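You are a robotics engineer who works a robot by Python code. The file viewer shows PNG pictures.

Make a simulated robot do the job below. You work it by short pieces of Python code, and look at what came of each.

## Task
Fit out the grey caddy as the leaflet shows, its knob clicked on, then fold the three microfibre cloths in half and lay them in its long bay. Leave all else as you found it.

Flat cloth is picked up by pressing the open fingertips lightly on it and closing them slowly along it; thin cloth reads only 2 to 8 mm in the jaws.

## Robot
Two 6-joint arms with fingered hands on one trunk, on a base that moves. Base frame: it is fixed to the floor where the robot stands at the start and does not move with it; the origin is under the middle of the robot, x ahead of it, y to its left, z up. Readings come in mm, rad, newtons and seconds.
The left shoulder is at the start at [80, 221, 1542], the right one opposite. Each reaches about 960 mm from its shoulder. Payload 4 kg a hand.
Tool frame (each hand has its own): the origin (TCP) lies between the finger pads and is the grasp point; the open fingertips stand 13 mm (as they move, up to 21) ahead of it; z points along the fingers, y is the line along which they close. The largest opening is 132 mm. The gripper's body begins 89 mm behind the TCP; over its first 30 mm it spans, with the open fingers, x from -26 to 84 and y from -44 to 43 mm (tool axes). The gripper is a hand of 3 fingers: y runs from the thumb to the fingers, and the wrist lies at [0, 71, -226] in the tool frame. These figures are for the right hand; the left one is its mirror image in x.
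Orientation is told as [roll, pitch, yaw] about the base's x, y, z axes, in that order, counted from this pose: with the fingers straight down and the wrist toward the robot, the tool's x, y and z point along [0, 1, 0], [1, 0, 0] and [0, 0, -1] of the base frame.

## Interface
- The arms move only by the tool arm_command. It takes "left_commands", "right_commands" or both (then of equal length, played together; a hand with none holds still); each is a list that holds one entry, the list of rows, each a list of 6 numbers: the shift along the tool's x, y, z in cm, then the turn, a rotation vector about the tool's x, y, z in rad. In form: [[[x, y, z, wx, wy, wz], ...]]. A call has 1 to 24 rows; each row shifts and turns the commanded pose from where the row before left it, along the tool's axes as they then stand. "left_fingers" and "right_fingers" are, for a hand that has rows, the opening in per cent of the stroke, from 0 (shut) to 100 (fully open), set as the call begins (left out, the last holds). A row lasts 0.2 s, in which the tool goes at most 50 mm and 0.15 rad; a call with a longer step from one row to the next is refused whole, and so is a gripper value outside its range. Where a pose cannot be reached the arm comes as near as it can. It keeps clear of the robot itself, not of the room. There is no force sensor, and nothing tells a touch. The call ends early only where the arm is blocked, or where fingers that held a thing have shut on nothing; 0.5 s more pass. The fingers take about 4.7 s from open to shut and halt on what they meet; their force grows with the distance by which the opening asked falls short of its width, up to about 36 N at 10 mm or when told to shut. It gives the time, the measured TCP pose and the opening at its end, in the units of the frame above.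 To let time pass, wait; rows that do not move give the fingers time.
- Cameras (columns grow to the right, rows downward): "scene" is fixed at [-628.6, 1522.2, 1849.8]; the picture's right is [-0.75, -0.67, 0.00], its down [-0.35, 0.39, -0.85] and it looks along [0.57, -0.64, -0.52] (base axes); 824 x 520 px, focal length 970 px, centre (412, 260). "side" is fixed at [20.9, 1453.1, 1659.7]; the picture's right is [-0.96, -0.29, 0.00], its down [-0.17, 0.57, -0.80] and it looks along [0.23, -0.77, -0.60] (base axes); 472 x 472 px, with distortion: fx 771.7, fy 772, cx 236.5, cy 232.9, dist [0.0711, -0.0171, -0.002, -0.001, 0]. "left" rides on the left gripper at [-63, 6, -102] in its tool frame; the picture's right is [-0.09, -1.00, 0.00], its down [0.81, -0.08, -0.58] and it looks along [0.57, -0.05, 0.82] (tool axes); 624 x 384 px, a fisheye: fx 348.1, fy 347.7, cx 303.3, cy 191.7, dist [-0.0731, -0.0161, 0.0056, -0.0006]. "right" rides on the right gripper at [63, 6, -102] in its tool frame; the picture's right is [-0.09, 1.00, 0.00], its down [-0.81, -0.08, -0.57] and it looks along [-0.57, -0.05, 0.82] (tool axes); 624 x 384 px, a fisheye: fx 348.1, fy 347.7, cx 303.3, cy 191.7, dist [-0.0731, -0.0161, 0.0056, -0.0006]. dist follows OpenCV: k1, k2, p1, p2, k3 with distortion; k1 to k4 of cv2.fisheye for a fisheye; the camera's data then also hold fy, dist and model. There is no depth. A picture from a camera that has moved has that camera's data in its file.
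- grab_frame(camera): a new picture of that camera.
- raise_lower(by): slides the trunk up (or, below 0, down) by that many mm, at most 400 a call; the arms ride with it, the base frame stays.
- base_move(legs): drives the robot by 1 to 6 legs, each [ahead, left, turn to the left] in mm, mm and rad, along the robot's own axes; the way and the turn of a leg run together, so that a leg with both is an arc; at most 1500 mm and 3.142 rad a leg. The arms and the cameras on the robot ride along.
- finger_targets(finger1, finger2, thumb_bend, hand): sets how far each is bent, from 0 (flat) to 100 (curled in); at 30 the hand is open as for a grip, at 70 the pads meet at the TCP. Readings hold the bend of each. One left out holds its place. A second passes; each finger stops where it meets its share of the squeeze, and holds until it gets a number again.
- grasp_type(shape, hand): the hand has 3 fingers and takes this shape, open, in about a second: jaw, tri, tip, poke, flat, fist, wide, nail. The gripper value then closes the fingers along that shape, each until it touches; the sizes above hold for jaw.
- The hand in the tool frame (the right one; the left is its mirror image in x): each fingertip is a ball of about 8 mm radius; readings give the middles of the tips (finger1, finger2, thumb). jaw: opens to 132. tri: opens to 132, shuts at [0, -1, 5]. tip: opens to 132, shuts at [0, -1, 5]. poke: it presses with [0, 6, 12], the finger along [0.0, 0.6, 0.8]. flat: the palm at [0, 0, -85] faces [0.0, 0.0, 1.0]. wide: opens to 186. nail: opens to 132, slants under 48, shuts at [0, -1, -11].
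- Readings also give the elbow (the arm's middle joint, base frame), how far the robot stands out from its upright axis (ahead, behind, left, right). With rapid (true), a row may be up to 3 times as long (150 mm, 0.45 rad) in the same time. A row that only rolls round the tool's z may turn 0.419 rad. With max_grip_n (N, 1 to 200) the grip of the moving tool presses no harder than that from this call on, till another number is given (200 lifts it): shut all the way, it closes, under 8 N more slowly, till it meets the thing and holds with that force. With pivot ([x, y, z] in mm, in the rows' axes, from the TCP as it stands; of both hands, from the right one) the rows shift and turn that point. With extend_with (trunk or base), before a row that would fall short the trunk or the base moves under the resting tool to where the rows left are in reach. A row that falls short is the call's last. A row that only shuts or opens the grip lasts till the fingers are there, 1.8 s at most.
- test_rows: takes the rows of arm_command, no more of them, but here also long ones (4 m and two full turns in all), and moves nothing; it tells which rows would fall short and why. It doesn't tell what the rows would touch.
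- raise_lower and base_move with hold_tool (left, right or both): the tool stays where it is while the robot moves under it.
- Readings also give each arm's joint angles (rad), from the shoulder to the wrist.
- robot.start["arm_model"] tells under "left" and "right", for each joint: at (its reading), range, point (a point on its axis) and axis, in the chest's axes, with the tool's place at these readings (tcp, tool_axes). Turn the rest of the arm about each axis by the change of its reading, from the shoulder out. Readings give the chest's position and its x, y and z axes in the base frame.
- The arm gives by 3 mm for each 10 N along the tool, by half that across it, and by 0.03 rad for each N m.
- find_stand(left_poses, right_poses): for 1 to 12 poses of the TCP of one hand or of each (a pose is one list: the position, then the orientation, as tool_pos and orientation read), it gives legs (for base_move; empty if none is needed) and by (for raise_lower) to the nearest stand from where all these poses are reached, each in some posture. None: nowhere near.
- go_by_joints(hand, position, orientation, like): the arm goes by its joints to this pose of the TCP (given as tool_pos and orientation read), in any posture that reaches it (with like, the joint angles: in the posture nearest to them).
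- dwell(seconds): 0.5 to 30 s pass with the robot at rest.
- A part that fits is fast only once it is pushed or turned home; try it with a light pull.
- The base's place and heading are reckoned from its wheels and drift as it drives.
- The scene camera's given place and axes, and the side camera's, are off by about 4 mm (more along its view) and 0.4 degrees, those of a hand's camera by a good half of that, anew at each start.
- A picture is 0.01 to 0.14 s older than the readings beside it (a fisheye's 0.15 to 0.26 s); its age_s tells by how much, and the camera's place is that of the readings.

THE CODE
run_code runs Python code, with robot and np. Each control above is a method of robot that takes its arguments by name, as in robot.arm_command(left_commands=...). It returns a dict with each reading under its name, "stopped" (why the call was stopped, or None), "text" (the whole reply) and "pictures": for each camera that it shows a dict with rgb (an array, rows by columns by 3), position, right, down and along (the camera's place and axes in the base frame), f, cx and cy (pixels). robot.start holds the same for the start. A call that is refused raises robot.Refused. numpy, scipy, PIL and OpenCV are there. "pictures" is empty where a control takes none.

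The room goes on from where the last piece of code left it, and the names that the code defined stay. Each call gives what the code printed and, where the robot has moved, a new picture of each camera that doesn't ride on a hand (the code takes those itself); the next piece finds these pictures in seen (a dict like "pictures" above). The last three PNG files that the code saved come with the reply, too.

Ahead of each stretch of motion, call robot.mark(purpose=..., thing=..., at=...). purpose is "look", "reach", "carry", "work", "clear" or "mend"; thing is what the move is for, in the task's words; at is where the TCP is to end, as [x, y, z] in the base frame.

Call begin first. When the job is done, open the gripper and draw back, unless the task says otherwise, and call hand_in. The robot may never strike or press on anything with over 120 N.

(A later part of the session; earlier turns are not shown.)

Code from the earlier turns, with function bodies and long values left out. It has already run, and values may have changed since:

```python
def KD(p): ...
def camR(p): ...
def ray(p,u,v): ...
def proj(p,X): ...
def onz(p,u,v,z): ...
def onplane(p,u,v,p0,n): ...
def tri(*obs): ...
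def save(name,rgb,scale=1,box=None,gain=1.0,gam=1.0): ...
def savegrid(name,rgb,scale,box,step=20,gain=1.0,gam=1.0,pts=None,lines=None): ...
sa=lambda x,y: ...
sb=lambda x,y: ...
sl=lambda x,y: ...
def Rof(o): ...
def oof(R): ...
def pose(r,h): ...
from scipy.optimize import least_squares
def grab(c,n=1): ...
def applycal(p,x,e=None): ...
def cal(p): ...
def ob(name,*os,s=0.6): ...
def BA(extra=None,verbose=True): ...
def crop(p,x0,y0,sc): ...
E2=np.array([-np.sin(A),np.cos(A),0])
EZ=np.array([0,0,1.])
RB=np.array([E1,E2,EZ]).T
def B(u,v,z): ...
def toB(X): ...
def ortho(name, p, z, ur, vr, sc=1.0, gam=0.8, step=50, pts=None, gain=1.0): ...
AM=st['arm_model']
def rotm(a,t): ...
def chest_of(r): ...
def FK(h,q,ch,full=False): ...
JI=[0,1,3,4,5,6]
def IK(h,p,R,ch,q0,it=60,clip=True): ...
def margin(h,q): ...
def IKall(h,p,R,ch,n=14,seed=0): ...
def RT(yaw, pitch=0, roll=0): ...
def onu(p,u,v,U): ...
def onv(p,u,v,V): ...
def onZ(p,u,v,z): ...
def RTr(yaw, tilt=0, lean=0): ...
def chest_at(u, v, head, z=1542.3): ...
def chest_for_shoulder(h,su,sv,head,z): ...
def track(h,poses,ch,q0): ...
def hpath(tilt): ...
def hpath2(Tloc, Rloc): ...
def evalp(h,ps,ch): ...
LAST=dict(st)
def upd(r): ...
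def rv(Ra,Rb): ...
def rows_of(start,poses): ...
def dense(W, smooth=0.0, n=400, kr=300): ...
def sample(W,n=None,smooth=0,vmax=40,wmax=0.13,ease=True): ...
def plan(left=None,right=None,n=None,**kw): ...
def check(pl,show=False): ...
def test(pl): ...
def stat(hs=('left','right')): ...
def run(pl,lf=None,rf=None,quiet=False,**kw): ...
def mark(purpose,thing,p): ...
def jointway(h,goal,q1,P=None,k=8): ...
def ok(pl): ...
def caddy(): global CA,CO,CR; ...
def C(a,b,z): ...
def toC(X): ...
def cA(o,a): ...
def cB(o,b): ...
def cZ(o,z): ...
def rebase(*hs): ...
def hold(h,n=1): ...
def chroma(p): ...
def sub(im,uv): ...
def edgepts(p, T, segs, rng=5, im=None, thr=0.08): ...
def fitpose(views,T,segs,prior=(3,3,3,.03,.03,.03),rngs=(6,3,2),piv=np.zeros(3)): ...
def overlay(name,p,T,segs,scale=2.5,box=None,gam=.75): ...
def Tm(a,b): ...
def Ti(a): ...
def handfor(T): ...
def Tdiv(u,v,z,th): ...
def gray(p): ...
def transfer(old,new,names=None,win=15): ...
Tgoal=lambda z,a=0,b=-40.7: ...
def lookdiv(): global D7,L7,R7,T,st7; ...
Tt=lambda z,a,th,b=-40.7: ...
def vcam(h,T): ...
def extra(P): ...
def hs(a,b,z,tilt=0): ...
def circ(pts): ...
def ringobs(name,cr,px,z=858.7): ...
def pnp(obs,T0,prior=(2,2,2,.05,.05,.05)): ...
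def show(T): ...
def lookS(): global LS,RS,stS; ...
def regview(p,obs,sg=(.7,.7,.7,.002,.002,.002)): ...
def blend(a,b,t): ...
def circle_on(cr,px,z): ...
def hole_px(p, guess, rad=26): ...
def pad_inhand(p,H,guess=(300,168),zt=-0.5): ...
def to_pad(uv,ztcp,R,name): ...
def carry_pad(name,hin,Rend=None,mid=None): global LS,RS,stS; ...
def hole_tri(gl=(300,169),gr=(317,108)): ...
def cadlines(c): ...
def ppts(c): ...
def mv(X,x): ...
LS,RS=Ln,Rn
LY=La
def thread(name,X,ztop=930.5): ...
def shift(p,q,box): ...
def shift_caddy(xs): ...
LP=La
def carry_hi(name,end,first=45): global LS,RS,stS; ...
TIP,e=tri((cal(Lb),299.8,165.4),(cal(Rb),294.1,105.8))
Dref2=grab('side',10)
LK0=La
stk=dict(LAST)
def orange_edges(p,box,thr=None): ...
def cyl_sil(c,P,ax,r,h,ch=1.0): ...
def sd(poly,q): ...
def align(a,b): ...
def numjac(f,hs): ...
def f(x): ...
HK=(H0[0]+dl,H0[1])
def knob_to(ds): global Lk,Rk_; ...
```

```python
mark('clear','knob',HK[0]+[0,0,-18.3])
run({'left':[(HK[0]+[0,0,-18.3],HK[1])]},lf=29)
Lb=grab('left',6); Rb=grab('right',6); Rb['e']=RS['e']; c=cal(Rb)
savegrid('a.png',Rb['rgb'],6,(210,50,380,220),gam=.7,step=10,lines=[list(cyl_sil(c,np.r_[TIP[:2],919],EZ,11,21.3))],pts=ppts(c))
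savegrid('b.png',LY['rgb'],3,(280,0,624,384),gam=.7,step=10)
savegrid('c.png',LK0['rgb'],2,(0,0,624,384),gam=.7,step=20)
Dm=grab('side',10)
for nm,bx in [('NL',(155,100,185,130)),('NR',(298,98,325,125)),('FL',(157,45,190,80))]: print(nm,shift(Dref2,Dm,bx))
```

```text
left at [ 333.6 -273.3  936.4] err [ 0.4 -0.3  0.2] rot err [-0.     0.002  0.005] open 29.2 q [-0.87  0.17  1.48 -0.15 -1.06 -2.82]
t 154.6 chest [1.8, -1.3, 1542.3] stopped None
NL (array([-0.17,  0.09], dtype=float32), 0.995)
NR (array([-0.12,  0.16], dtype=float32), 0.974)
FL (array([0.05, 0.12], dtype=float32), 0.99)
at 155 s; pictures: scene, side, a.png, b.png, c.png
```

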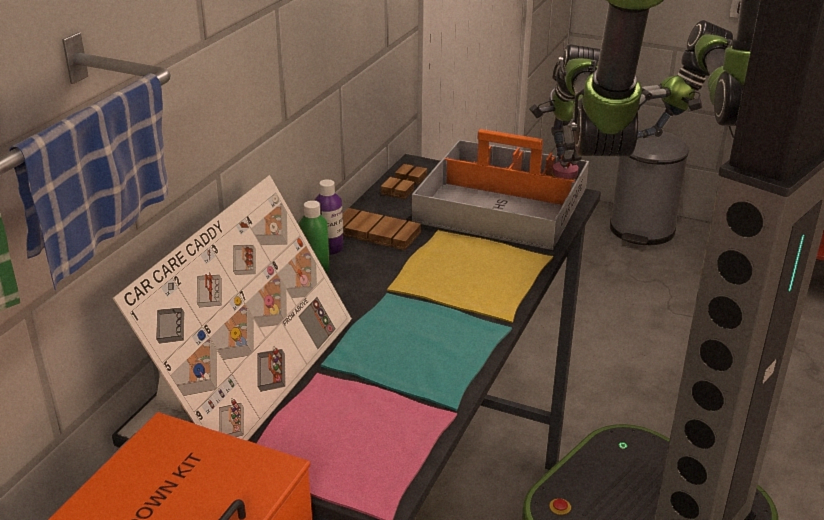

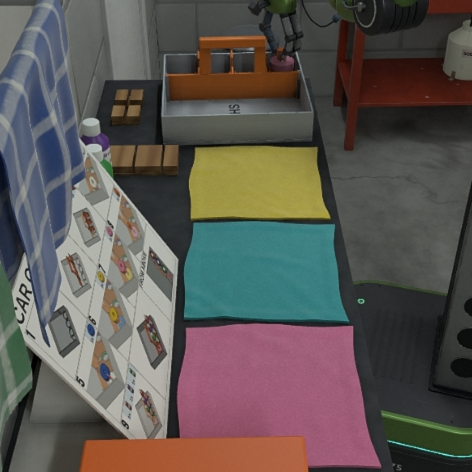

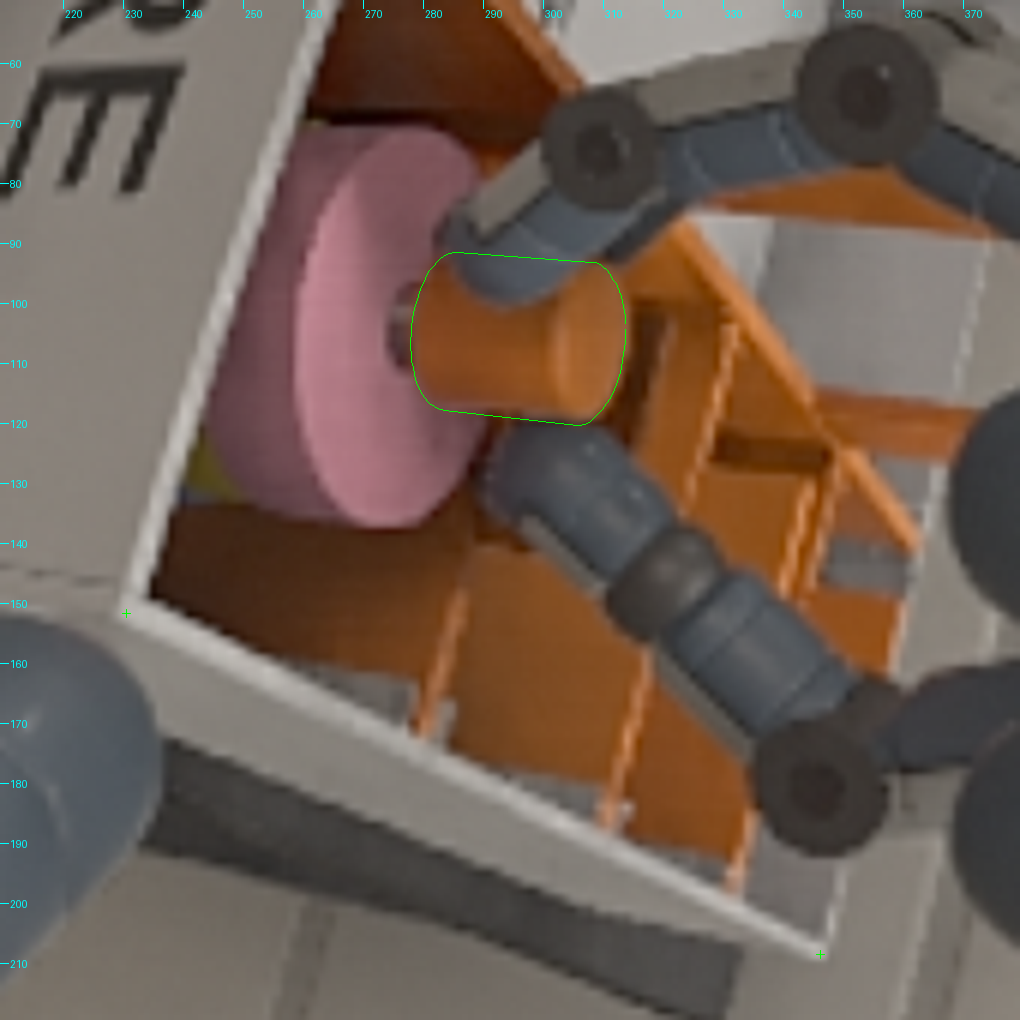

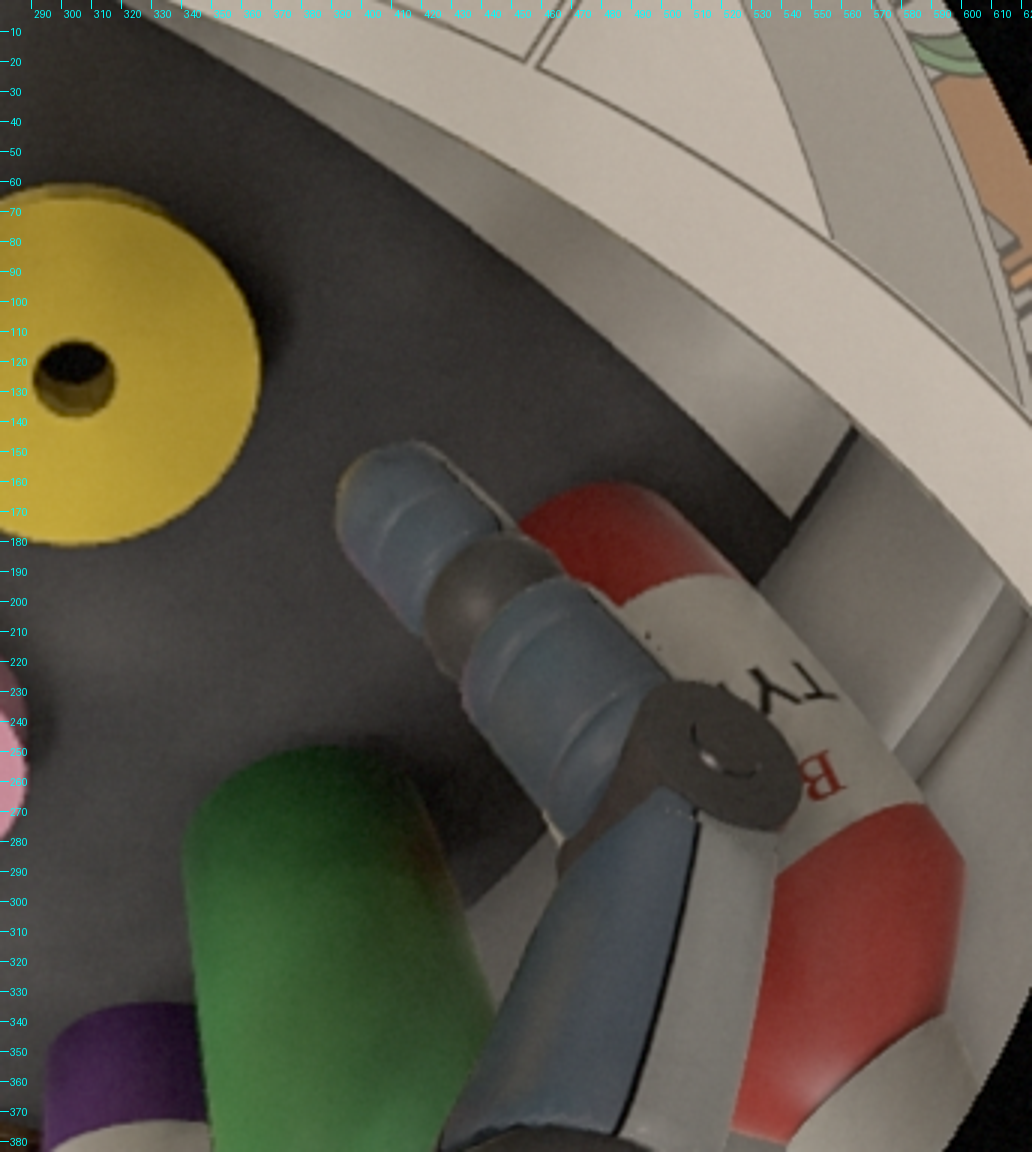

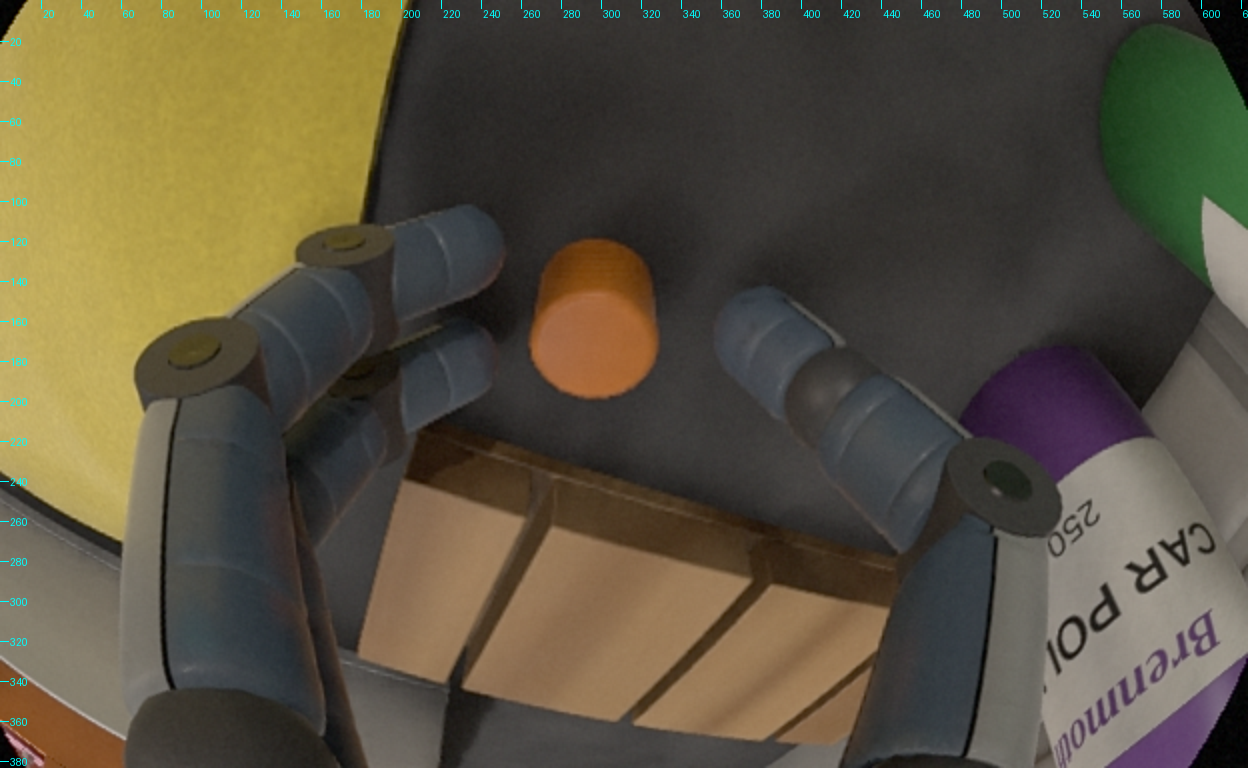

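```python
BO={'red':[(LY,[(505,172),(530,194),(552,220),(575,248),(453,174),(468,163.5),(484,160),(497,164)]),(LP,[(555,182),(520,205),(510,222),(580,200),(600,228),(545,310),(560,370)])],
'green':[(LY,[(341,290),(344,330),(349,380),(347,266),(365,252),(385,248),(405,254),(420,270),(433,300),(444,335)]),(LP,[(368,280),(374,320),(380,370),(385,248),(425,232)]),(LK0,[(549,60),(556,30),(575,12),(560,95),(590,130)])],
'purple':[(LY,[(340,334),(315,338),(298,350),(294,380)]),(LP,[(292,311),(262,318),(322,318),(247,350),(244,380),(335,345),(338,380)]),(LK0,[(530,172),(500,182),(483,205),(555,190),(575,218),(600,260),(620,300)])]}
def axdist(c,u,v,P):
    o,d=c['position'],ray(c,u,v); 
    if isinstance(d,tuple): o,d=d
    return np.array(o),np.array(d)
def raycyl(c,u,v,P,r,z0,z1):
    o,d=axdist(c,u,v,P); t=np.linspace(0,400,1601); X=o+t[:,None]*d/np.linalg.norm(d)
    a=np.linalg.norm(X[:,:2]-P[:2],axis=1)-r; b=np.maximum(z0-X[:,2],X[:,2]-z1)
    return (np.minimum(np.maximum(a,b),0)+np.hypot(np.maximum(a,0),np.maximum(b,0))).min()
BOT={}
for k,g0 in [('red',(705,316)),('green',(690,233)),('purple',(705,143))]:
    def f(x): return np.array([raycyl(cal(p),u,v,B(x[0],x[1],0),x[2],844,950) for p,q in BO[k] for u,v in q])
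    s=least_squares(f,[*g0,26],jac=numjac(f,[.2,.2,.2]),loss='soft_l1',f_scale=.7); BOT[k]=s.x; print(k,s.x.round(1),s.fun.round(1))
def bot_lines(c,P,r=25.5,ax=EZ):
    e1=np.cross(ax,[1,0,0]); e1/=np.linalg.norm(e1); e2=np.cross(ax,e1)
    return [[proj(c,P+ax*z+rr*(e1*np.cos(t)+e2*np.sin(t))) for t in np.linspace(0,2*np.pi,37)] for z,rr in((0,r),(103,r),(125,14),(144,14))]
Sm=grab('scene',12)
savegrid('a.png',Sm['rgb'],9,(270,165,370,285),gam=.7,step=10,lines=sum([bot_lines(cal(Sm),B(*BOT[k][:2],843),BOT[k][2]) for k in ['purple','green']],[]))
savegrid('b.png',LY['rgb'],3,(280,0,624,384),gam=.7,step=10,lines=sum([bot_lines(cal(LY),B(*BOT[k][:2],843),BOT[k][2]) for k in ['red']],[]))
savegrid('c.png',Dm['rgb'],10,(60,105,140,200),gam=.7,step=10,lines=sum([bot_lines(cal(Dm),B(*BOT[k][:2],843),BOT[k][2])[2:] for k in BOT],[]))
```

```text
red [705.3 315.9  27. ] [-0.6  1.   0.5  0.6 -0.2 -0.   0.1 -0.1  0.1  0.8  0.6 -0.8 -1.1 -3.2  0.2]
green [688.9 236.4  27.5] [-0.7  0.3  0.4  0.   0.7  0.2 -1.1 -0.4  0.7  0.1 -0.3 -0.1  0.3 -0.2 -0.3  0.5 -0.  -0.3 -1.5  0.3]
purple [703.9 145.6  27. ] [ 1.2 -0.7 -1.9 -0.1  0.7 -0.4  0.5  0.2  0.2  0.4  1.   0.5  1.3 -0.3 -0.1 -0.6 -1.5 -1.7]
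at 155 s; pictures: a.png, b.png, c.png
```

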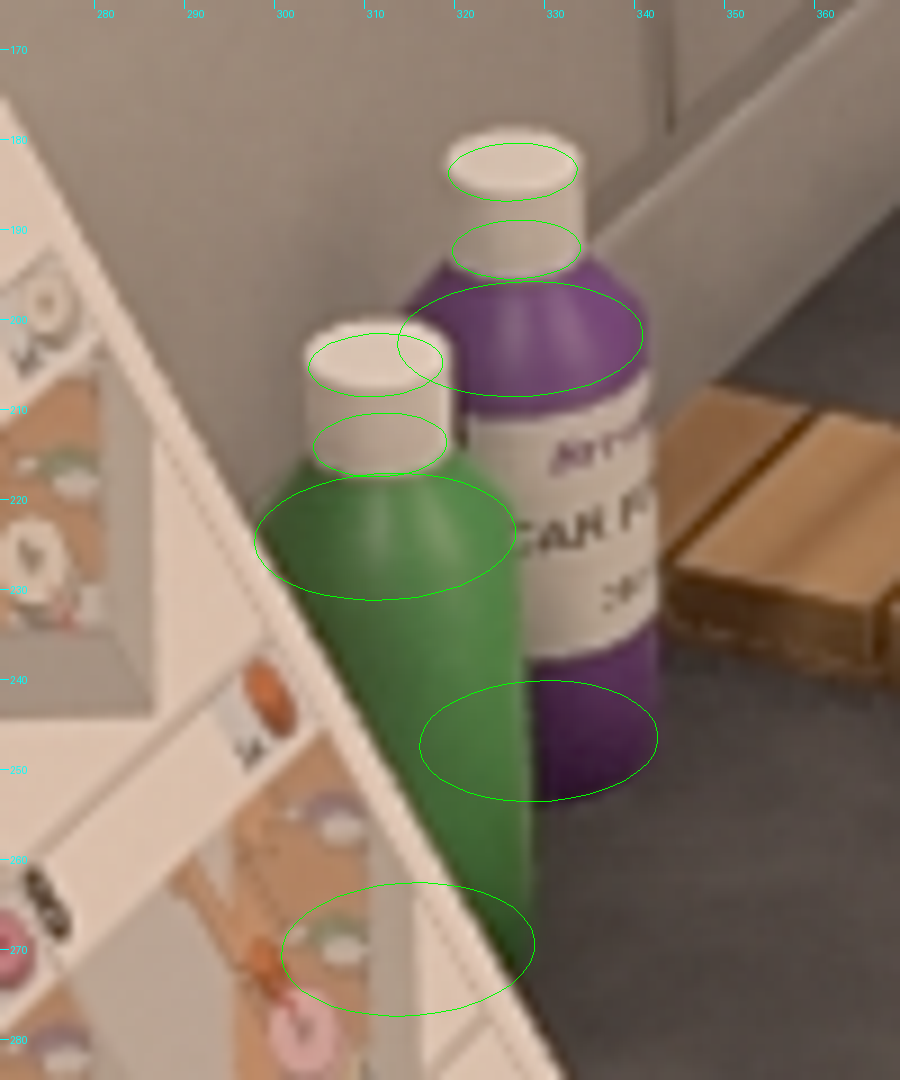

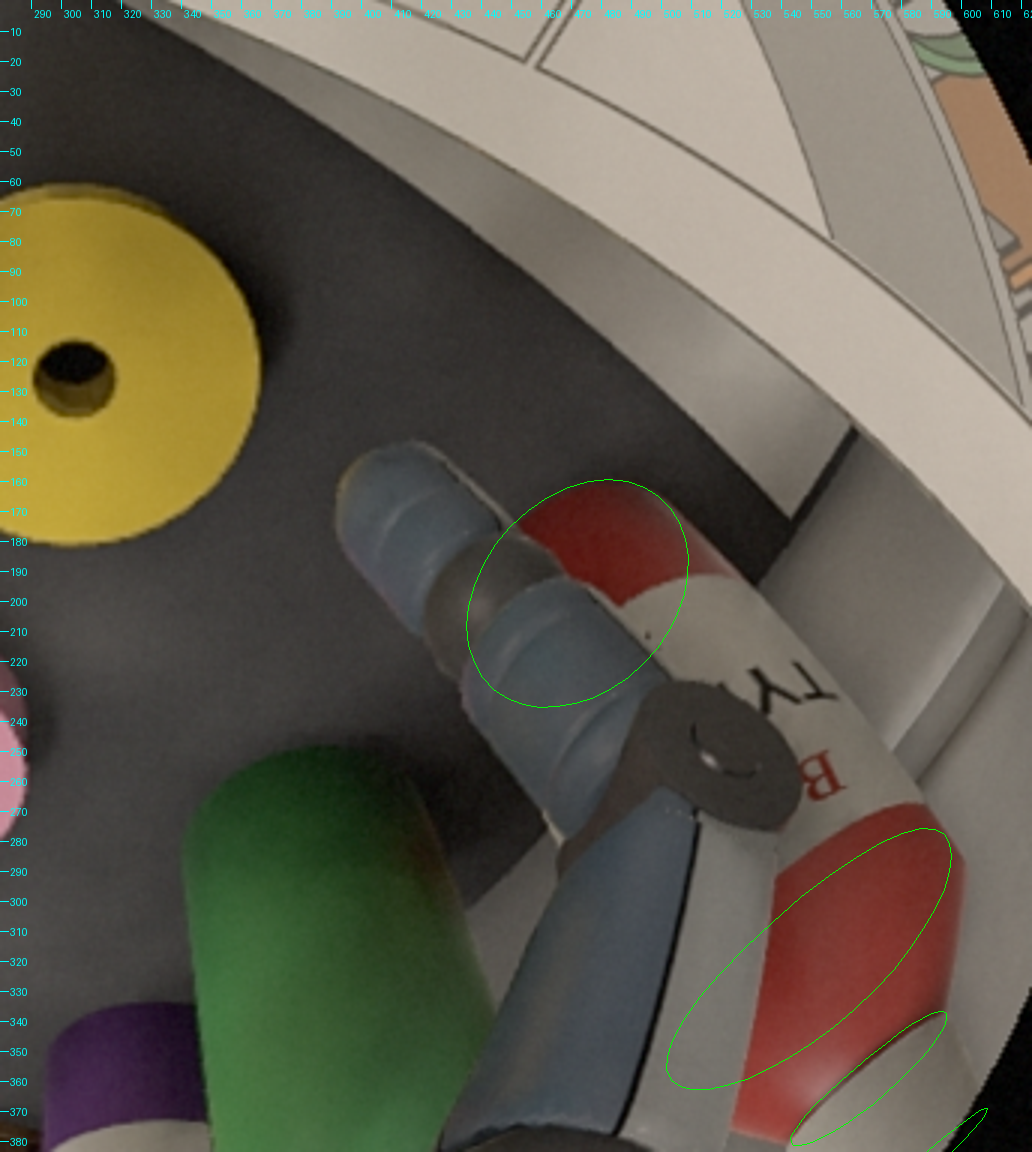

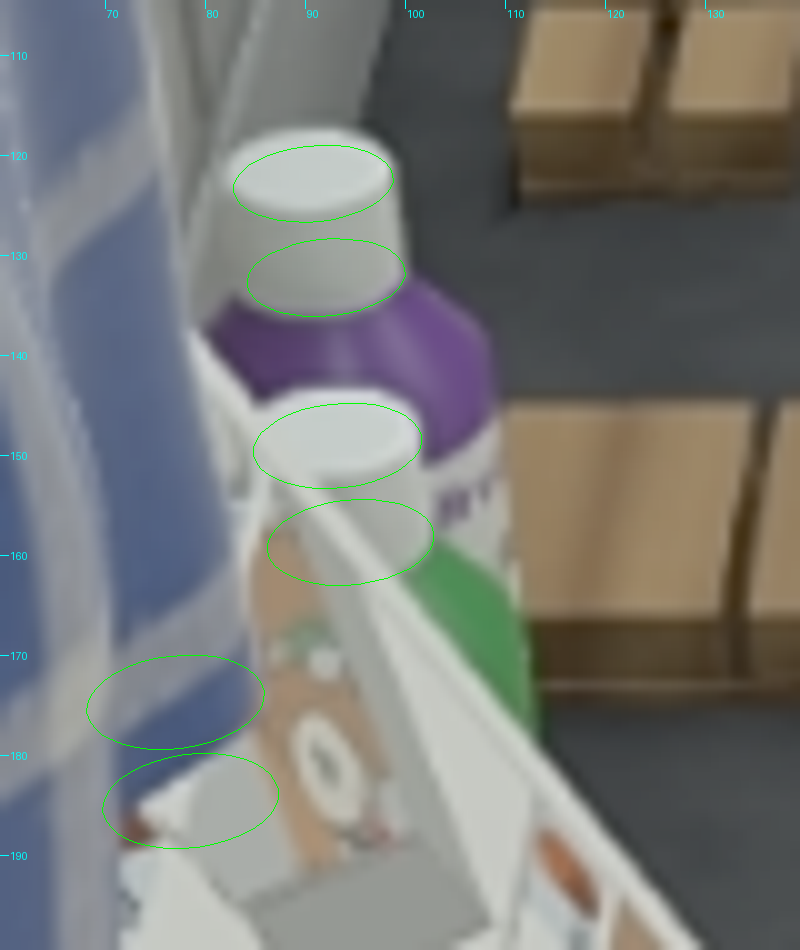

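```python
H=pose(LAST,'left'); c=cal(Rb); print(LAST['left_fingertips'])
def intool(u,v,x): return ((onplane(c,u,v,H[0]+H[1][:,0]*x,H[1][:,0])-H[0])@H[1]).round(1)
for nm,u,v,x in [('fDIP',309.5,74.5,-21),('fPIP',354,65.5,-22),('tDIP',320,146,-10),('tPIP',346.5,181,-11)]: print(nm,intool(u,v,x))
savegrid('a.png',Rb['rgb'],3,(250,0,624,260),gam=.7,step=20,pts=[proj(c,H[0]+H[1]@np.array(q)) for q in [(0,0,-89),(0,0,-119),(0,71,-226),(-63,6,-102),(-84,6,-102)]])
Lp=B(550,356,844); Ln_=np.cross(B(151,0,258),E2); Ln_/=np.linalg.norm(Ln_)
for u,v in [(345,0),(400,27),(450,57),(500,92),(560,139),(620,200)]: print(toB(onplane(cal(LY),u,v,Lp,Ln_)).round(1))
print(toB(onplane(cal(Sm),269.5,176,Lp,Ln_)).round(1),toB(onplane(cal(Sm),352,319,Lp,Ln_)).round(1), toB(tri((cal(Sm),269.5,176),(cal(Dm),79,138))[0]).round(1))
print('stand',toB(onz(cal(LY),542.5,172,843)).round(1),toB(onz(cal(LY),400,48,843)).round(1))
print('wall',[toB(onz(cal(LY),u,v,843)).round(1) for u,v in[(533,195),(437,303)]],toB(onz(cal(LK0),580,190,843)).round(1))
savegrid('b.png',Sm['rgb'],5,(500,60,720,200),gam=.7,step=20)
```

```text
[[-12.1, 19.1, 3.6], [11.9, 20.1, 5.4], [0.0, -20.0, 2.2]]
fDIP [-21.   25.    6.8]
fPIP [-22.   38.5 -30.6]
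tDIP [-10.  -32.6 -12.3]
tPIP [-11.  -59.  -39.1]
[574.9 362.4 886.5]
[589.5 361.6 911.6]
[599.5 360.8 928.5]
[607.7 360.3 942.5]
[616.5 360.6 957.6]
[626.  360.9 973.8]
[ 699.9  356.3 1100.2] [548.7 356.8 841.7] [ 675.6  399.6 1113.7]
stand [741.9 359.9 843. ] [612.9 361.  843. ]
wall [array([748. , 343.3, 843. ]), array([747.7, 234.7, 843. ])] [744.7 180.2 843. ]
at 155 s; pictures: a.png, b.png
```

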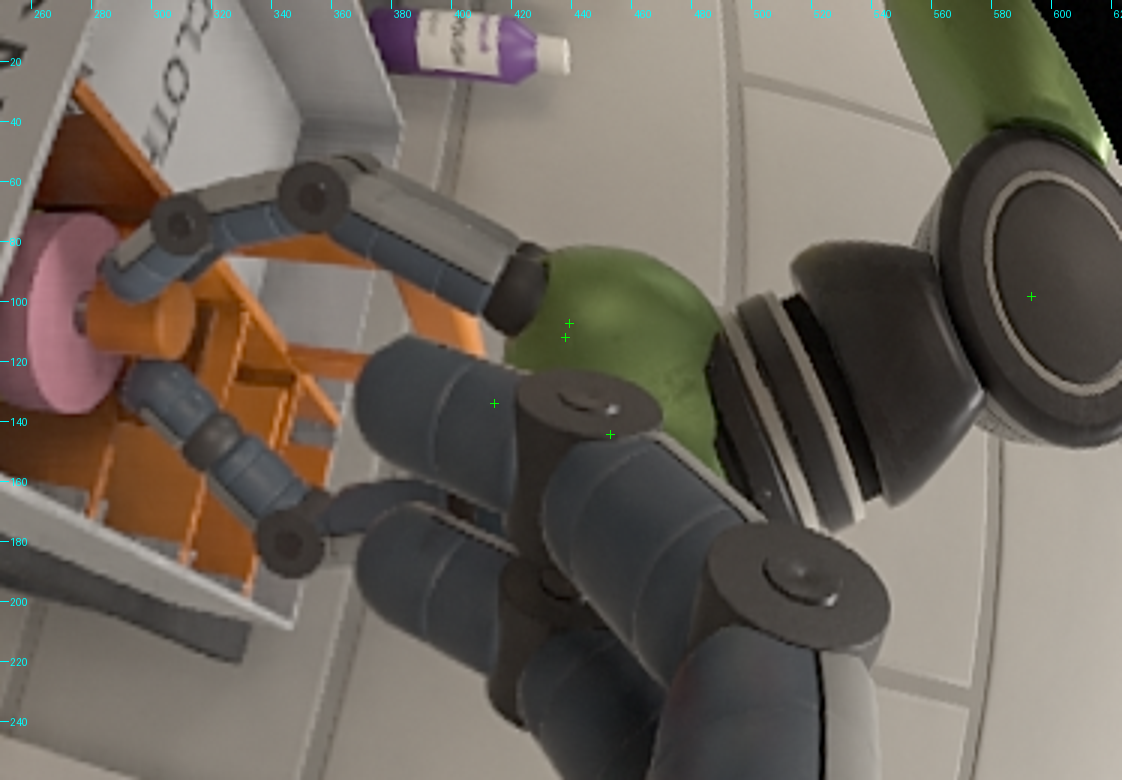

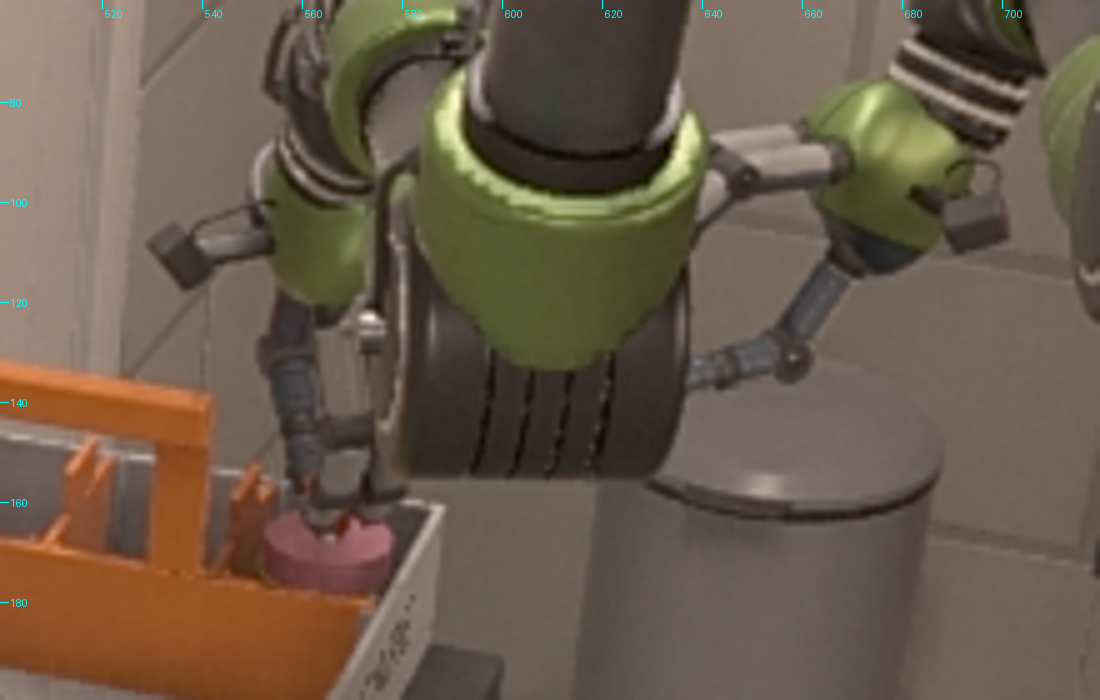

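```python
for nm,u,v,x in [('fDIP',309.5,74.5,21),('fPIP',354,65.5,22),('fMCP',421,97,22),('tDIP',320,146,10),('tPIP',346.5,181,11),('palmtop',450,82,0),('ad1',505,98,0),('ad2',530,175,0),('wr',560,98,0)]: print(nm,intool(u,v,x))
def hand_spheres(op,h='left'):
    t=op/2+8; S=[]
    def cap(a,b,ra,rb,n=4):
        for k in np.linspace(0,1,n): S.append([*(np.array(a)*(1-k)+np.array(b)*k),ra*(1-k)+rb*k])
    kn=38+op*.3   # knuckle centre
    for x,sg in((-12,1),(12,1),(0,-1)):
        cap((x,sg*t,5),(x,sg*(t+(kn-t)*.55+1),-14),8.5,9.5,3); cap((x,sg*(t+(kn-t)*.55+1),-14),(x,sg*kn,-42),9.5,12,4); cap((x,sg*kn,-42),(x,sg*22,-100),12,12,5)
    sx=-1 if h=='left' else 1
    S+=[[0,15,-118,30],[0,-15,-118,30],[sx*68,6,-107,18],[sx*45,6,-115,11],[sx*50,6,-135,12],[0,20,-160,36],[0,45,-195,40],[0,71,-226,50]]
    return np.array(S,float)
LE=np.array([151,258.])/np.hypot(151,258); LNn=np.array([-LE[1],LE[0]])
def clear_env(T,op,h='left',bots=(),detail=False):
    S=hand_spheres(op,h); X=(T[0]+S[:,:3]@T[1].T)@RB; r=S[:,3]
    d={}
    d['wall']=(755-X[:,0]-r).min()
    q=X[:,[0,2]]-[550,844]; sN=q@LNn; sE=q@LE
    front=np.maximum(sN,0); top=np.maximum(X[:,2]-1102,0); 
    dd=np.where(sE>299,np.hypot(np.maximum(701-X[:,0],0),top),np.maximum(front,top))
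    d['leaf']=(np.hypot(np.maximum(356-X[:,1],0),dd)-r).min()
    for k,(u,v,z0) in bots:
        rr=np.hypot(X[:,0]-u,X[:,1]-v); z=X[:,2]-z0
        d[k]=(np.minimum(np.hypot(np.maximum(rr-27.5,0),np.maximum(z-112,0)),np.hypot(np.maximum(rr-15,0),np.maximum(z-146,0)))-r).min()
    return d if detail else min(d.values())
print(toB(B(1,2,3)),B(1,2,3)@RB)
def Rw(yaw,lu,lv):
    # hand at yaw, wrist leaned by lu toward -u and lv toward -v
    return align(EZ,B(-np.tan(lu),-np.tan(lv),1))@RT(yaw)
ch=chest_of(LAST); res=[]
oth=[(k,(BOT[k][0],BOT[k][1],843)) for k in('green','purple')]
for yaw in np.arange(1.2,5.0,.2):
    for lu in (0,.1,.2,.3,.4):
        for lv in (0,.1,.2,.3):
            R=Rw(yaw,lu,lv); P=B(BOT['red'][0],BOT['red'][1],978)-R@[0,1,4]
            res.append((clear_env((P,R),42,'left',oth),yaw,lu,lv))
res=np.array(res)
for L in (.11,.21,.29,.37,.5):
    q=res[np.hypot(res[:,2],res[:,3])<L]; print(L,q[np.argsort(-q[:,0])[:6]].round(1).tolist())
```

```text
fDIP [ 21.   33.4 -11.4]
fPIP [ 22.   45.  -43.4]
fMCP [ 22.   33.  -90.8]
tDIP [ 10.  -23.9 -19.8]
tPIP [ 11.  -47.2 -45. ]
palmtop [   0.    44.7 -108.1]
ad1 [   0.    44.9 -150.4]
ad2 [   0.    -4.9 -186.2]
wr [   0.    59.7 -194.8]
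[1. 2. 3.] [1. 2. 3.]
0.11 [[-3.1, 3.8, 0.0, 0.1], [-3.5, 3.8, 0.0, 0.0], [-3.5, 3.8, 0.1, 0.0], [-3.7, 3.6, 0.1, 0.0], [-6.2, 4.0, 0.0, 0.1], [-7.3, 3.4, 0.1, 0.0]]
0.21 [[1.5, 3.6, 0.2, 0.0], [1.4, 3.8, 0.1, 0.1], [-1.0, 4.0, 0.0, 0.2], [-2.0, 3.4, 0.2, 0.0], [-3.1, 3.8, 0.0, 0.1], [-3.1, 3.8, 0.0, 0.2]]
0.29 [[6.9, 3.8, 0.2, 0.2], [1.9, 3.8, 0.1, 0.2], [1.8, 3.6, 0.2, 0.2], [1.7, 3.6, 0.2, 0.1], [1.6, 3.8, 0.2, 0.1], [1.5, 3.6, 0.2, 0.0]]
0.37 [[7.5, 3.6, 0.3, 0.2], [7.4, 3.6, 0.3, 0.1], [7.3, 3.8, 0.2, 0.3], [7.0, 3.8, 0.3, 0.2], [6.9, 3.8, 0.2, 0.2], [5.3, 3.6, 0.3, 0.0]]
0.5 [[12.3, 3.6, 0.4, 0.2], [12.0, 3.8, 0.3, 0.3], [10.4, 3.6, 0.4, 0.1], [9.3, 3.4, 0.4, 0.2], [9.2, 3.4, 0.4, 0.1], [9.1, 3.4, 0.4, 0.0]]
at 155 s; pictures: none, as the robot has not moved
```

```python
res=[]
for yaw in np.arange(1.8,4.3,.1):
    for t in np.arange(-.7,.71,.1):
        for ln in (0,.1):
            R=RTr(yaw,t,ln); P=B(BOT['red'][0],BOT['red'][1],978)-R@[0,1,4.5]
            res.append((clear_env((P,R),42,'left',oth),yaw,t,ln))
res=np.array(res)
for L in (.21,.31,.41,.51,.61,.71):
  for ln in (0,.1):
    q=res[(np.abs(res[:,2])<L)&(res[:,3]==ln)]; print(L,q[np.argsort(-q[:,0])[:5]].round(1).tolist())
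print([(j['range']) for j in AM['left']['joints']] if 'joints' in AM['left'] else AM['left'])
```

```text
0.21 [[-3.5, 3.8, -0.0, 0.0], [-4.0, 3.9, -0.1, 0.0], [-5.9, 3.8, -0.1, 0.0], [-6.0, 3.7, -0.0, 0.0], [-7.4, 3.9, -0.0, 0.0]]
0.21 [[-0.3, 3.9, -0.1, 0.1], [-0.5, 3.8, -0.0, 0.1], [-1.2, 4.0, -0.2, 0.1], [-1.9, 3.7, -0.0, 0.1], [-2.3, 3.7, 0.1, 0.1]]
0.31 [[-3.5, 3.8, -0.0, 0.0], [-4.0, 3.9, -0.1, 0.0], [-4.6, 2.4, -0.3, 0.0], [-5.9, 3.8, -0.1, 0.0], [-6.0, 3.7, -0.0, 0.0]]
0.31 [[-0.3, 3.9, -0.1, 0.1], [-0.5, 3.8, -0.0, 0.1], [-1.2, 4.0, -0.2, 0.1], [-1.9, 3.7, -0.0, 0.1], [-2.3, 3.7, 0.1, 0.1]]
0.41 [[3.0, 2.5, -0.4, 0.0], [2.9, 2.6, -0.4, 0.0], [-0.2, 2.4, -0.4, 0.0], [-1.2, 2.7, -0.4, 0.0], [-3.5, 3.8, -0.0, 0.0]]
0.41 [[-0.3, 3.9, -0.1, 0.1], [-0.5, 3.8, -0.0, 0.1], [-0.7, 2.8, -0.4, 0.1], [-1.2, 4.0, -0.2, 0.1], [-1.9, 2.7, -0.4, 0.1]]
0.51 [[5.0, 2.6, -0.5, 0.0], [4.8, 2.5, -0.5, 0.0], [3.0, 2.5, -0.4, 0.0], [2.9, 2.6, -0.4, 0.0], [1.7, 2.4, -0.5, 0.0]]
0.51 [[6.0, 2.7, -0.5, 0.1], [5.5, 2.6, -0.5, 0.1], [2.2, 2.5, -0.5, 0.1], [2.0, 2.8, -0.5, 0.1], [-0.3, 3.9, -0.1, 0.1]]
0.61 [[7.1, 2.6, -0.6, 0.0], [6.6, 2.5, -0.6, 0.0], [5.0, 2.6, -0.5, 0.0], [4.8, 2.5, -0.5, 0.0], [3.4, 2.4, -0.6, 0.0]]
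0.61 [[7.9, 2.7, -0.6, 0.1], [7.1, 2.6, -0.6, 0.1], [6.0, 2.7, -0.5, 0.1], [5.5, 2.6, -0.5, 0.1], [3.7, 2.5, -0.6, 0.1]]
0.71 [[9.0, 2.6, -0.7, 0.0], [7.2, 2.5, -0.7, 0.0], [7.1, 2.6, -0.6, 0.0], [6.6, 2.5, -0.6, 0.0], [5.0, 2.6, -0.5, 0.0]]
0.71 [[9.5, 2.7, -0.7, 0.1], [7.9, 2.7, -0.6, 0.1], [7.6, 2.6, -0.7, 0.1], [7.1, 2.6, -0.6, 0.1], [6.0, 2.7, -0.5, 0.1]]
{'at': [0.00017, -0.07226, 0.0, 1.81951, 0.0, -1.94342, 0.0], 'range': [[-1.8675, 1.8675], [-1.15192, 2.16421], [0.0, 0.0], [0.03491, 2.56563], [-2.86234, 2.86234], [-2.00713, 2.00713], [-3.00197, 3.00197]], 'point': [[75.6, 221.1, 103.9], [75.8, 221.1, 0.3], [68.0, 221.1, -111.9], [87.6, 221.0, -376.4], [202.1, 221.0, -394.2], [430.9, 221.1, -352.8], [417.5, 221.1, -421.5]], 'axis': [[-0.0027, 0.0002, 1.0], [0.0002, -1.0, 0.0002], [0.0, 0.0, 0.0], [0.0002, -1.0, 0.0002], [-0.984, -0.0002, -0.1782], [0.0002, -1.0, 0.0002], [0.1922, 0.0003, 0.9814]], 'slides': [False, False, False, False, False, False, False], 'tcp': [478.1, 221.0, -584.5], 'tool_axes': [[-0.0001, 1.0, -0.0002], [0.8753, 0.0002, 0.4836], [0.4836, -0.0001, -0.8753]]}
at 155 s; pictures: none, as the robot has not moved
```

```python
ch=chest_of(LAST)
def gcap(k,R,z=978.5): return (B(BOT[k][0],BOT[k][1],z)-R@[0,1.5,4.5],R)
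for nm,R in [('2.6,-.6',RTr(2.6,-.6,0)),('2.7,-.6,.1',RTr(2.7,-.6,.1)),('2.7,-.7,.1',RTr(2.7,-.7,.1)),('2.8,-.6,.2',RTr(2.8,-.6,.2)),('3.8',Rw(3.8,.2,.2)),('3.7',Rw(3.7,.28,.17))]:
    T=gcap('red',R); print(nm,{k:round(v,1) for k,v in clear_env(T,38,'left',oth,True).items()})
    for q in IKall('left',*T,ch,20): print('    ',q[JI].round(2),'m %.2f'%margin('left',q))
    for dy in (-1.2,-.8,-.4,0,.4):
        R2=rotm(EZ,dy)@R; T2=(C(113.5,-94.8,985)-R2@[0,1.5,4.5],R2)
        print('      place dy',dy,[(q[JI].round(2).tolist()) for q in IKall('left',*T2,ch,10)],'wall %.0f'%clear_env(T2,38,'left',(),True)['wall'])
```

```text
2.6,-.6 {'wall': np.float64(7.7), 'leaf': np.float64(9.7), 'green': np.float64(37.4), 'purple': np.float64(97.4)}
     [ 0.45  0.15  1.5   0.09 -0.77  2.21] m 0.79
      place dy -1.2 [[-0.56, 0.23, 1.41, -2.85, 0.8, -1.2], [-0.56, 0.23, 1.42, 0.3, -0.8, 1.94]] wall 174
      place dy -0.8 [[-0.67, 0.31, 1.31, -0.27, -0.76, 2.67]] wall 182
      place dy -0.4 [[-0.73, 0.46, 1.08, 2.46, 0.91, 0.14], [-0.73, 0.46, 1.08, -0.68, -0.91, -3.0]] wall 171
      place dy 0 [[-0.75, 0.71, 0.66, 2.24, 1.09, 0.63], [-0.75, 0.71, 0.66, -0.9, -1.09, -2.51]] wall 155
      place dy 0.4 [] wall 138
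2.7,-.6,.1 {'wall': np.float64(8.5), 'leaf': np.float64(10.3), 'green': np.float64(40.3), 'purple': np.float64(100.7)}
     [ 0.45  0.13  1.51  0.09 -0.69  2.26] m 0.74
      place dy -1.2 [[-0.55, 0.21, 1.43, -2.8, 0.73, -1.18], [-0.55, 0.21, 1.43, 0.34, -0.73, 1.96]] wall 175
      place dy -0.8 [[-0.67, 0.28, 1.33, 2.82, 0.69, -0.37], [-0.67, 0.28, 1.33, -0.32, -0.69, 2.77]] wall 180
      place dy -0.4 [[-0.74, 0.43, 1.1, 2.37, 0.88, 0.26], [-0.74, 0.43, 1.1, -0.77, -0.88, -2.88]] wall 170
      place dy 0 [[-0.76, 0.68, 0.68, 2.16, 1.1, 0.74], [-0.76, 0.68, 0.68, -0.98, -1.1, -2.41]] wall 156
      place dy 0.4 [] wall 140
2.7,-.7,.1 {'wall': np.float64(10.3), 'leaf': np.float64(10.7), 'green': np.float64(35.3), 'purple': np.float64(90.1)}
     [ 0.42  0.1   1.5  -0.03 -0.6   2.31] m 0.69
      place dy -1.2 [[-0.58, 0.17, 1.43, 0.27, -0.63, 1.96]] wall 175
      place dy -0.8 [[-0.7, 0.27, 1.3, 2.66, 0.65, -0.28], [-0.7, 0.27, 1.3, -0.48, -0.65, 2.86]] wall 181
      place dy -0.4 [[-0.77, 0.46, 1.03, 2.24, 0.89, 0.32], [-0.77, 0.46, 1.03, -0.91, -0.89, -2.82]] wall 171
      place dy 0 [[-0.79, 0.81, 0.41, 2.04, 1.1, 0.85], [-0.79, 0.8, 0.41, -1.1, -1.1, -2.29]] wall 157
      place dy 0.4 [] wall 140
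2.8,-.6,.2 {'wall': np.float64(10.0), 'leaf': np.float64(11.0), 'green': np.float64(42.7), 'purple': np.float64(102.8)}
     [ 0.46  0.1   1.52  0.08 -0.59  2.32] m 0.68
      place dy -1.2 [[-0.54, 0.18, 1.44, 0.38, -0.64, 1.98], [-0.54, 0.18, 1.44, -2.76, 0.64, -1.16]] wall 176
      place dy -0.8 [[-0.67, 0.25, 1.34, 2.73, 0.62, -0.24], [-0.67, 0.25, 1.34, -0.41, -0.62, 2.9]] wall 179
      place dy -0.4 [[-0.75, 0.41, 1.11, 2.26, 0.86, 0.4], [-0.75, 0.41, 1.11, -0.88, -0.86, -2.74]] wall 170
      place dy 0 [[-0.78, 0.67, 0.67, 2.07, 1.12, 0.85], [-0.78, 0.67, 0.67, -1.07, -1.12, -2.29]] wall 157
      place dy 0.4 [] wall 142
3.8 {'wall': np.float64(7.9), 'leaf': np.float64(7.4), 'green': np.float64(17.4), 'purple': np.float64(102.8)}
     [0.42 0.23 1.43 2.51 0.88 0.75] m 0.36
     [ 0.42  0.23  1.43 -0.64 -0.88 -2.39] m 0.61
      place dy -1.2 [[-0.59, 0.3, 1.35, 2.66, 0.78, 0.55], [-0.59, 0.3, 1.35, -0.48, -0.78, -2.6]] wall 155
      place dy -0.8 [[-0.67, 0.4, 1.21, 2.31, 1.04, 1.06], [-0.67, 0.4, 1.21, -0.83, -1.04, -2.08]] wall 149
      place dy -0.4 [[-0.71, 0.56, 0.95, 2.17, 1.33, 1.44], [-0.71, 0.56, 0.95, -0.97, -1.33, -1.71]] wall 149
      place dy 0 [[-0.72, 0.84, 0.44, 2.18, 1.53, 1.85], [-0.72, 0.84, 0.44, -0.96, -1.53, -1.29]] wall 155
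      place dy 0.4 [] wall 165
3.7 {'wall': np.float64(9.5), 'leaf': np.float64(10.0), 'green': np.float64(22.3), 'purple': np.float64(106.8)}
     [0.45 0.18 1.49 2.61 0.76 0.64] m 0.25
     [ 0.45  0.18  1.49 -0.53 -0.76 -2.5 ] m 0.50
      place dy -1.2 [[-0.56, 0.26, 1.4, 2.83, 0.67, 0.38], [-0.56, 0.26, 1.4, -0.32, -0.67, -2.76]] wall 158
      place dy -0.8 [[-0.66, 0.33, 1.3, 2.35, 0.92, 1.0], [-0.66, 0.33, 1.3, -0.8, -0.92, -2.14]] wall 152
      place dy -0.4 [[-0.72, 0.47, 1.08, 2.15, 1.24, 1.39], [-0.72, 0.47, 1.08, -0.99, -1.24, -1.75]] wall 152
      place dy 0 [[-0.73, 0.7, 0.69, 2.12, 1.51, 1.75], [-0.73, 0.7, 0.69, -1.02, -1.51, -1.39]] wall 157
      place dy 0.4 [] wall 166
at 155 s; pictures: none, as the robot has not moved
```

```python
c=cal(Sm)
savegrid('a.png',Sm['rgb'],6,(95,280,255,470),gam=.7,step=10,pts=[proj(c,B(742,v,z)) for v in(760,) for z in(843,900,950,1000)])
c=cal(Dm)
savegrid('b.png',Dm['rgb'],6,(0,280,160,460),gam=.7,step=10,pts=[proj(c,B(742,v,z)) for v in(760,) for z in(843,900,950,1000)])
c=cal(LK0); H=pose(stk,'left')
for nm,u,v,x in [('disc c',503,239,-11),('disc out',530,252,-11),('disc in',473,238,-11),('f disc c',97,174,-23),('f out',67,185,-23)]: print(nm,intool(u,v,x))
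print(toB(onplane(cal(Sm),113.5,298,Lp,Ln_)).round(1))
print([toB(onv(cal(LY),u,v,360)).round(1) for u,v in[(563,141),(500,92),(450,58)]],toB(onv(cal(LP),623,190,360)).round(1))
```

```text
disc c [-11.  -54.3 -44.8]
disc out [-11.  -62.3 -50.2]
disc in [-11.  -43.7 -44.6]
f disc c [-23.   48.1 -45.9]
f out [-23.   54.4 -51.1]
[ 701.7  778.1 1103.2]
[array([706.6, 145.1, 953. ]), array([698.2, 147.9, 932.7]), array([688.2, 151.2, 918.5])] [762.6 126.5 877.6]
at 155 s; pictures: a.png, b.png
```

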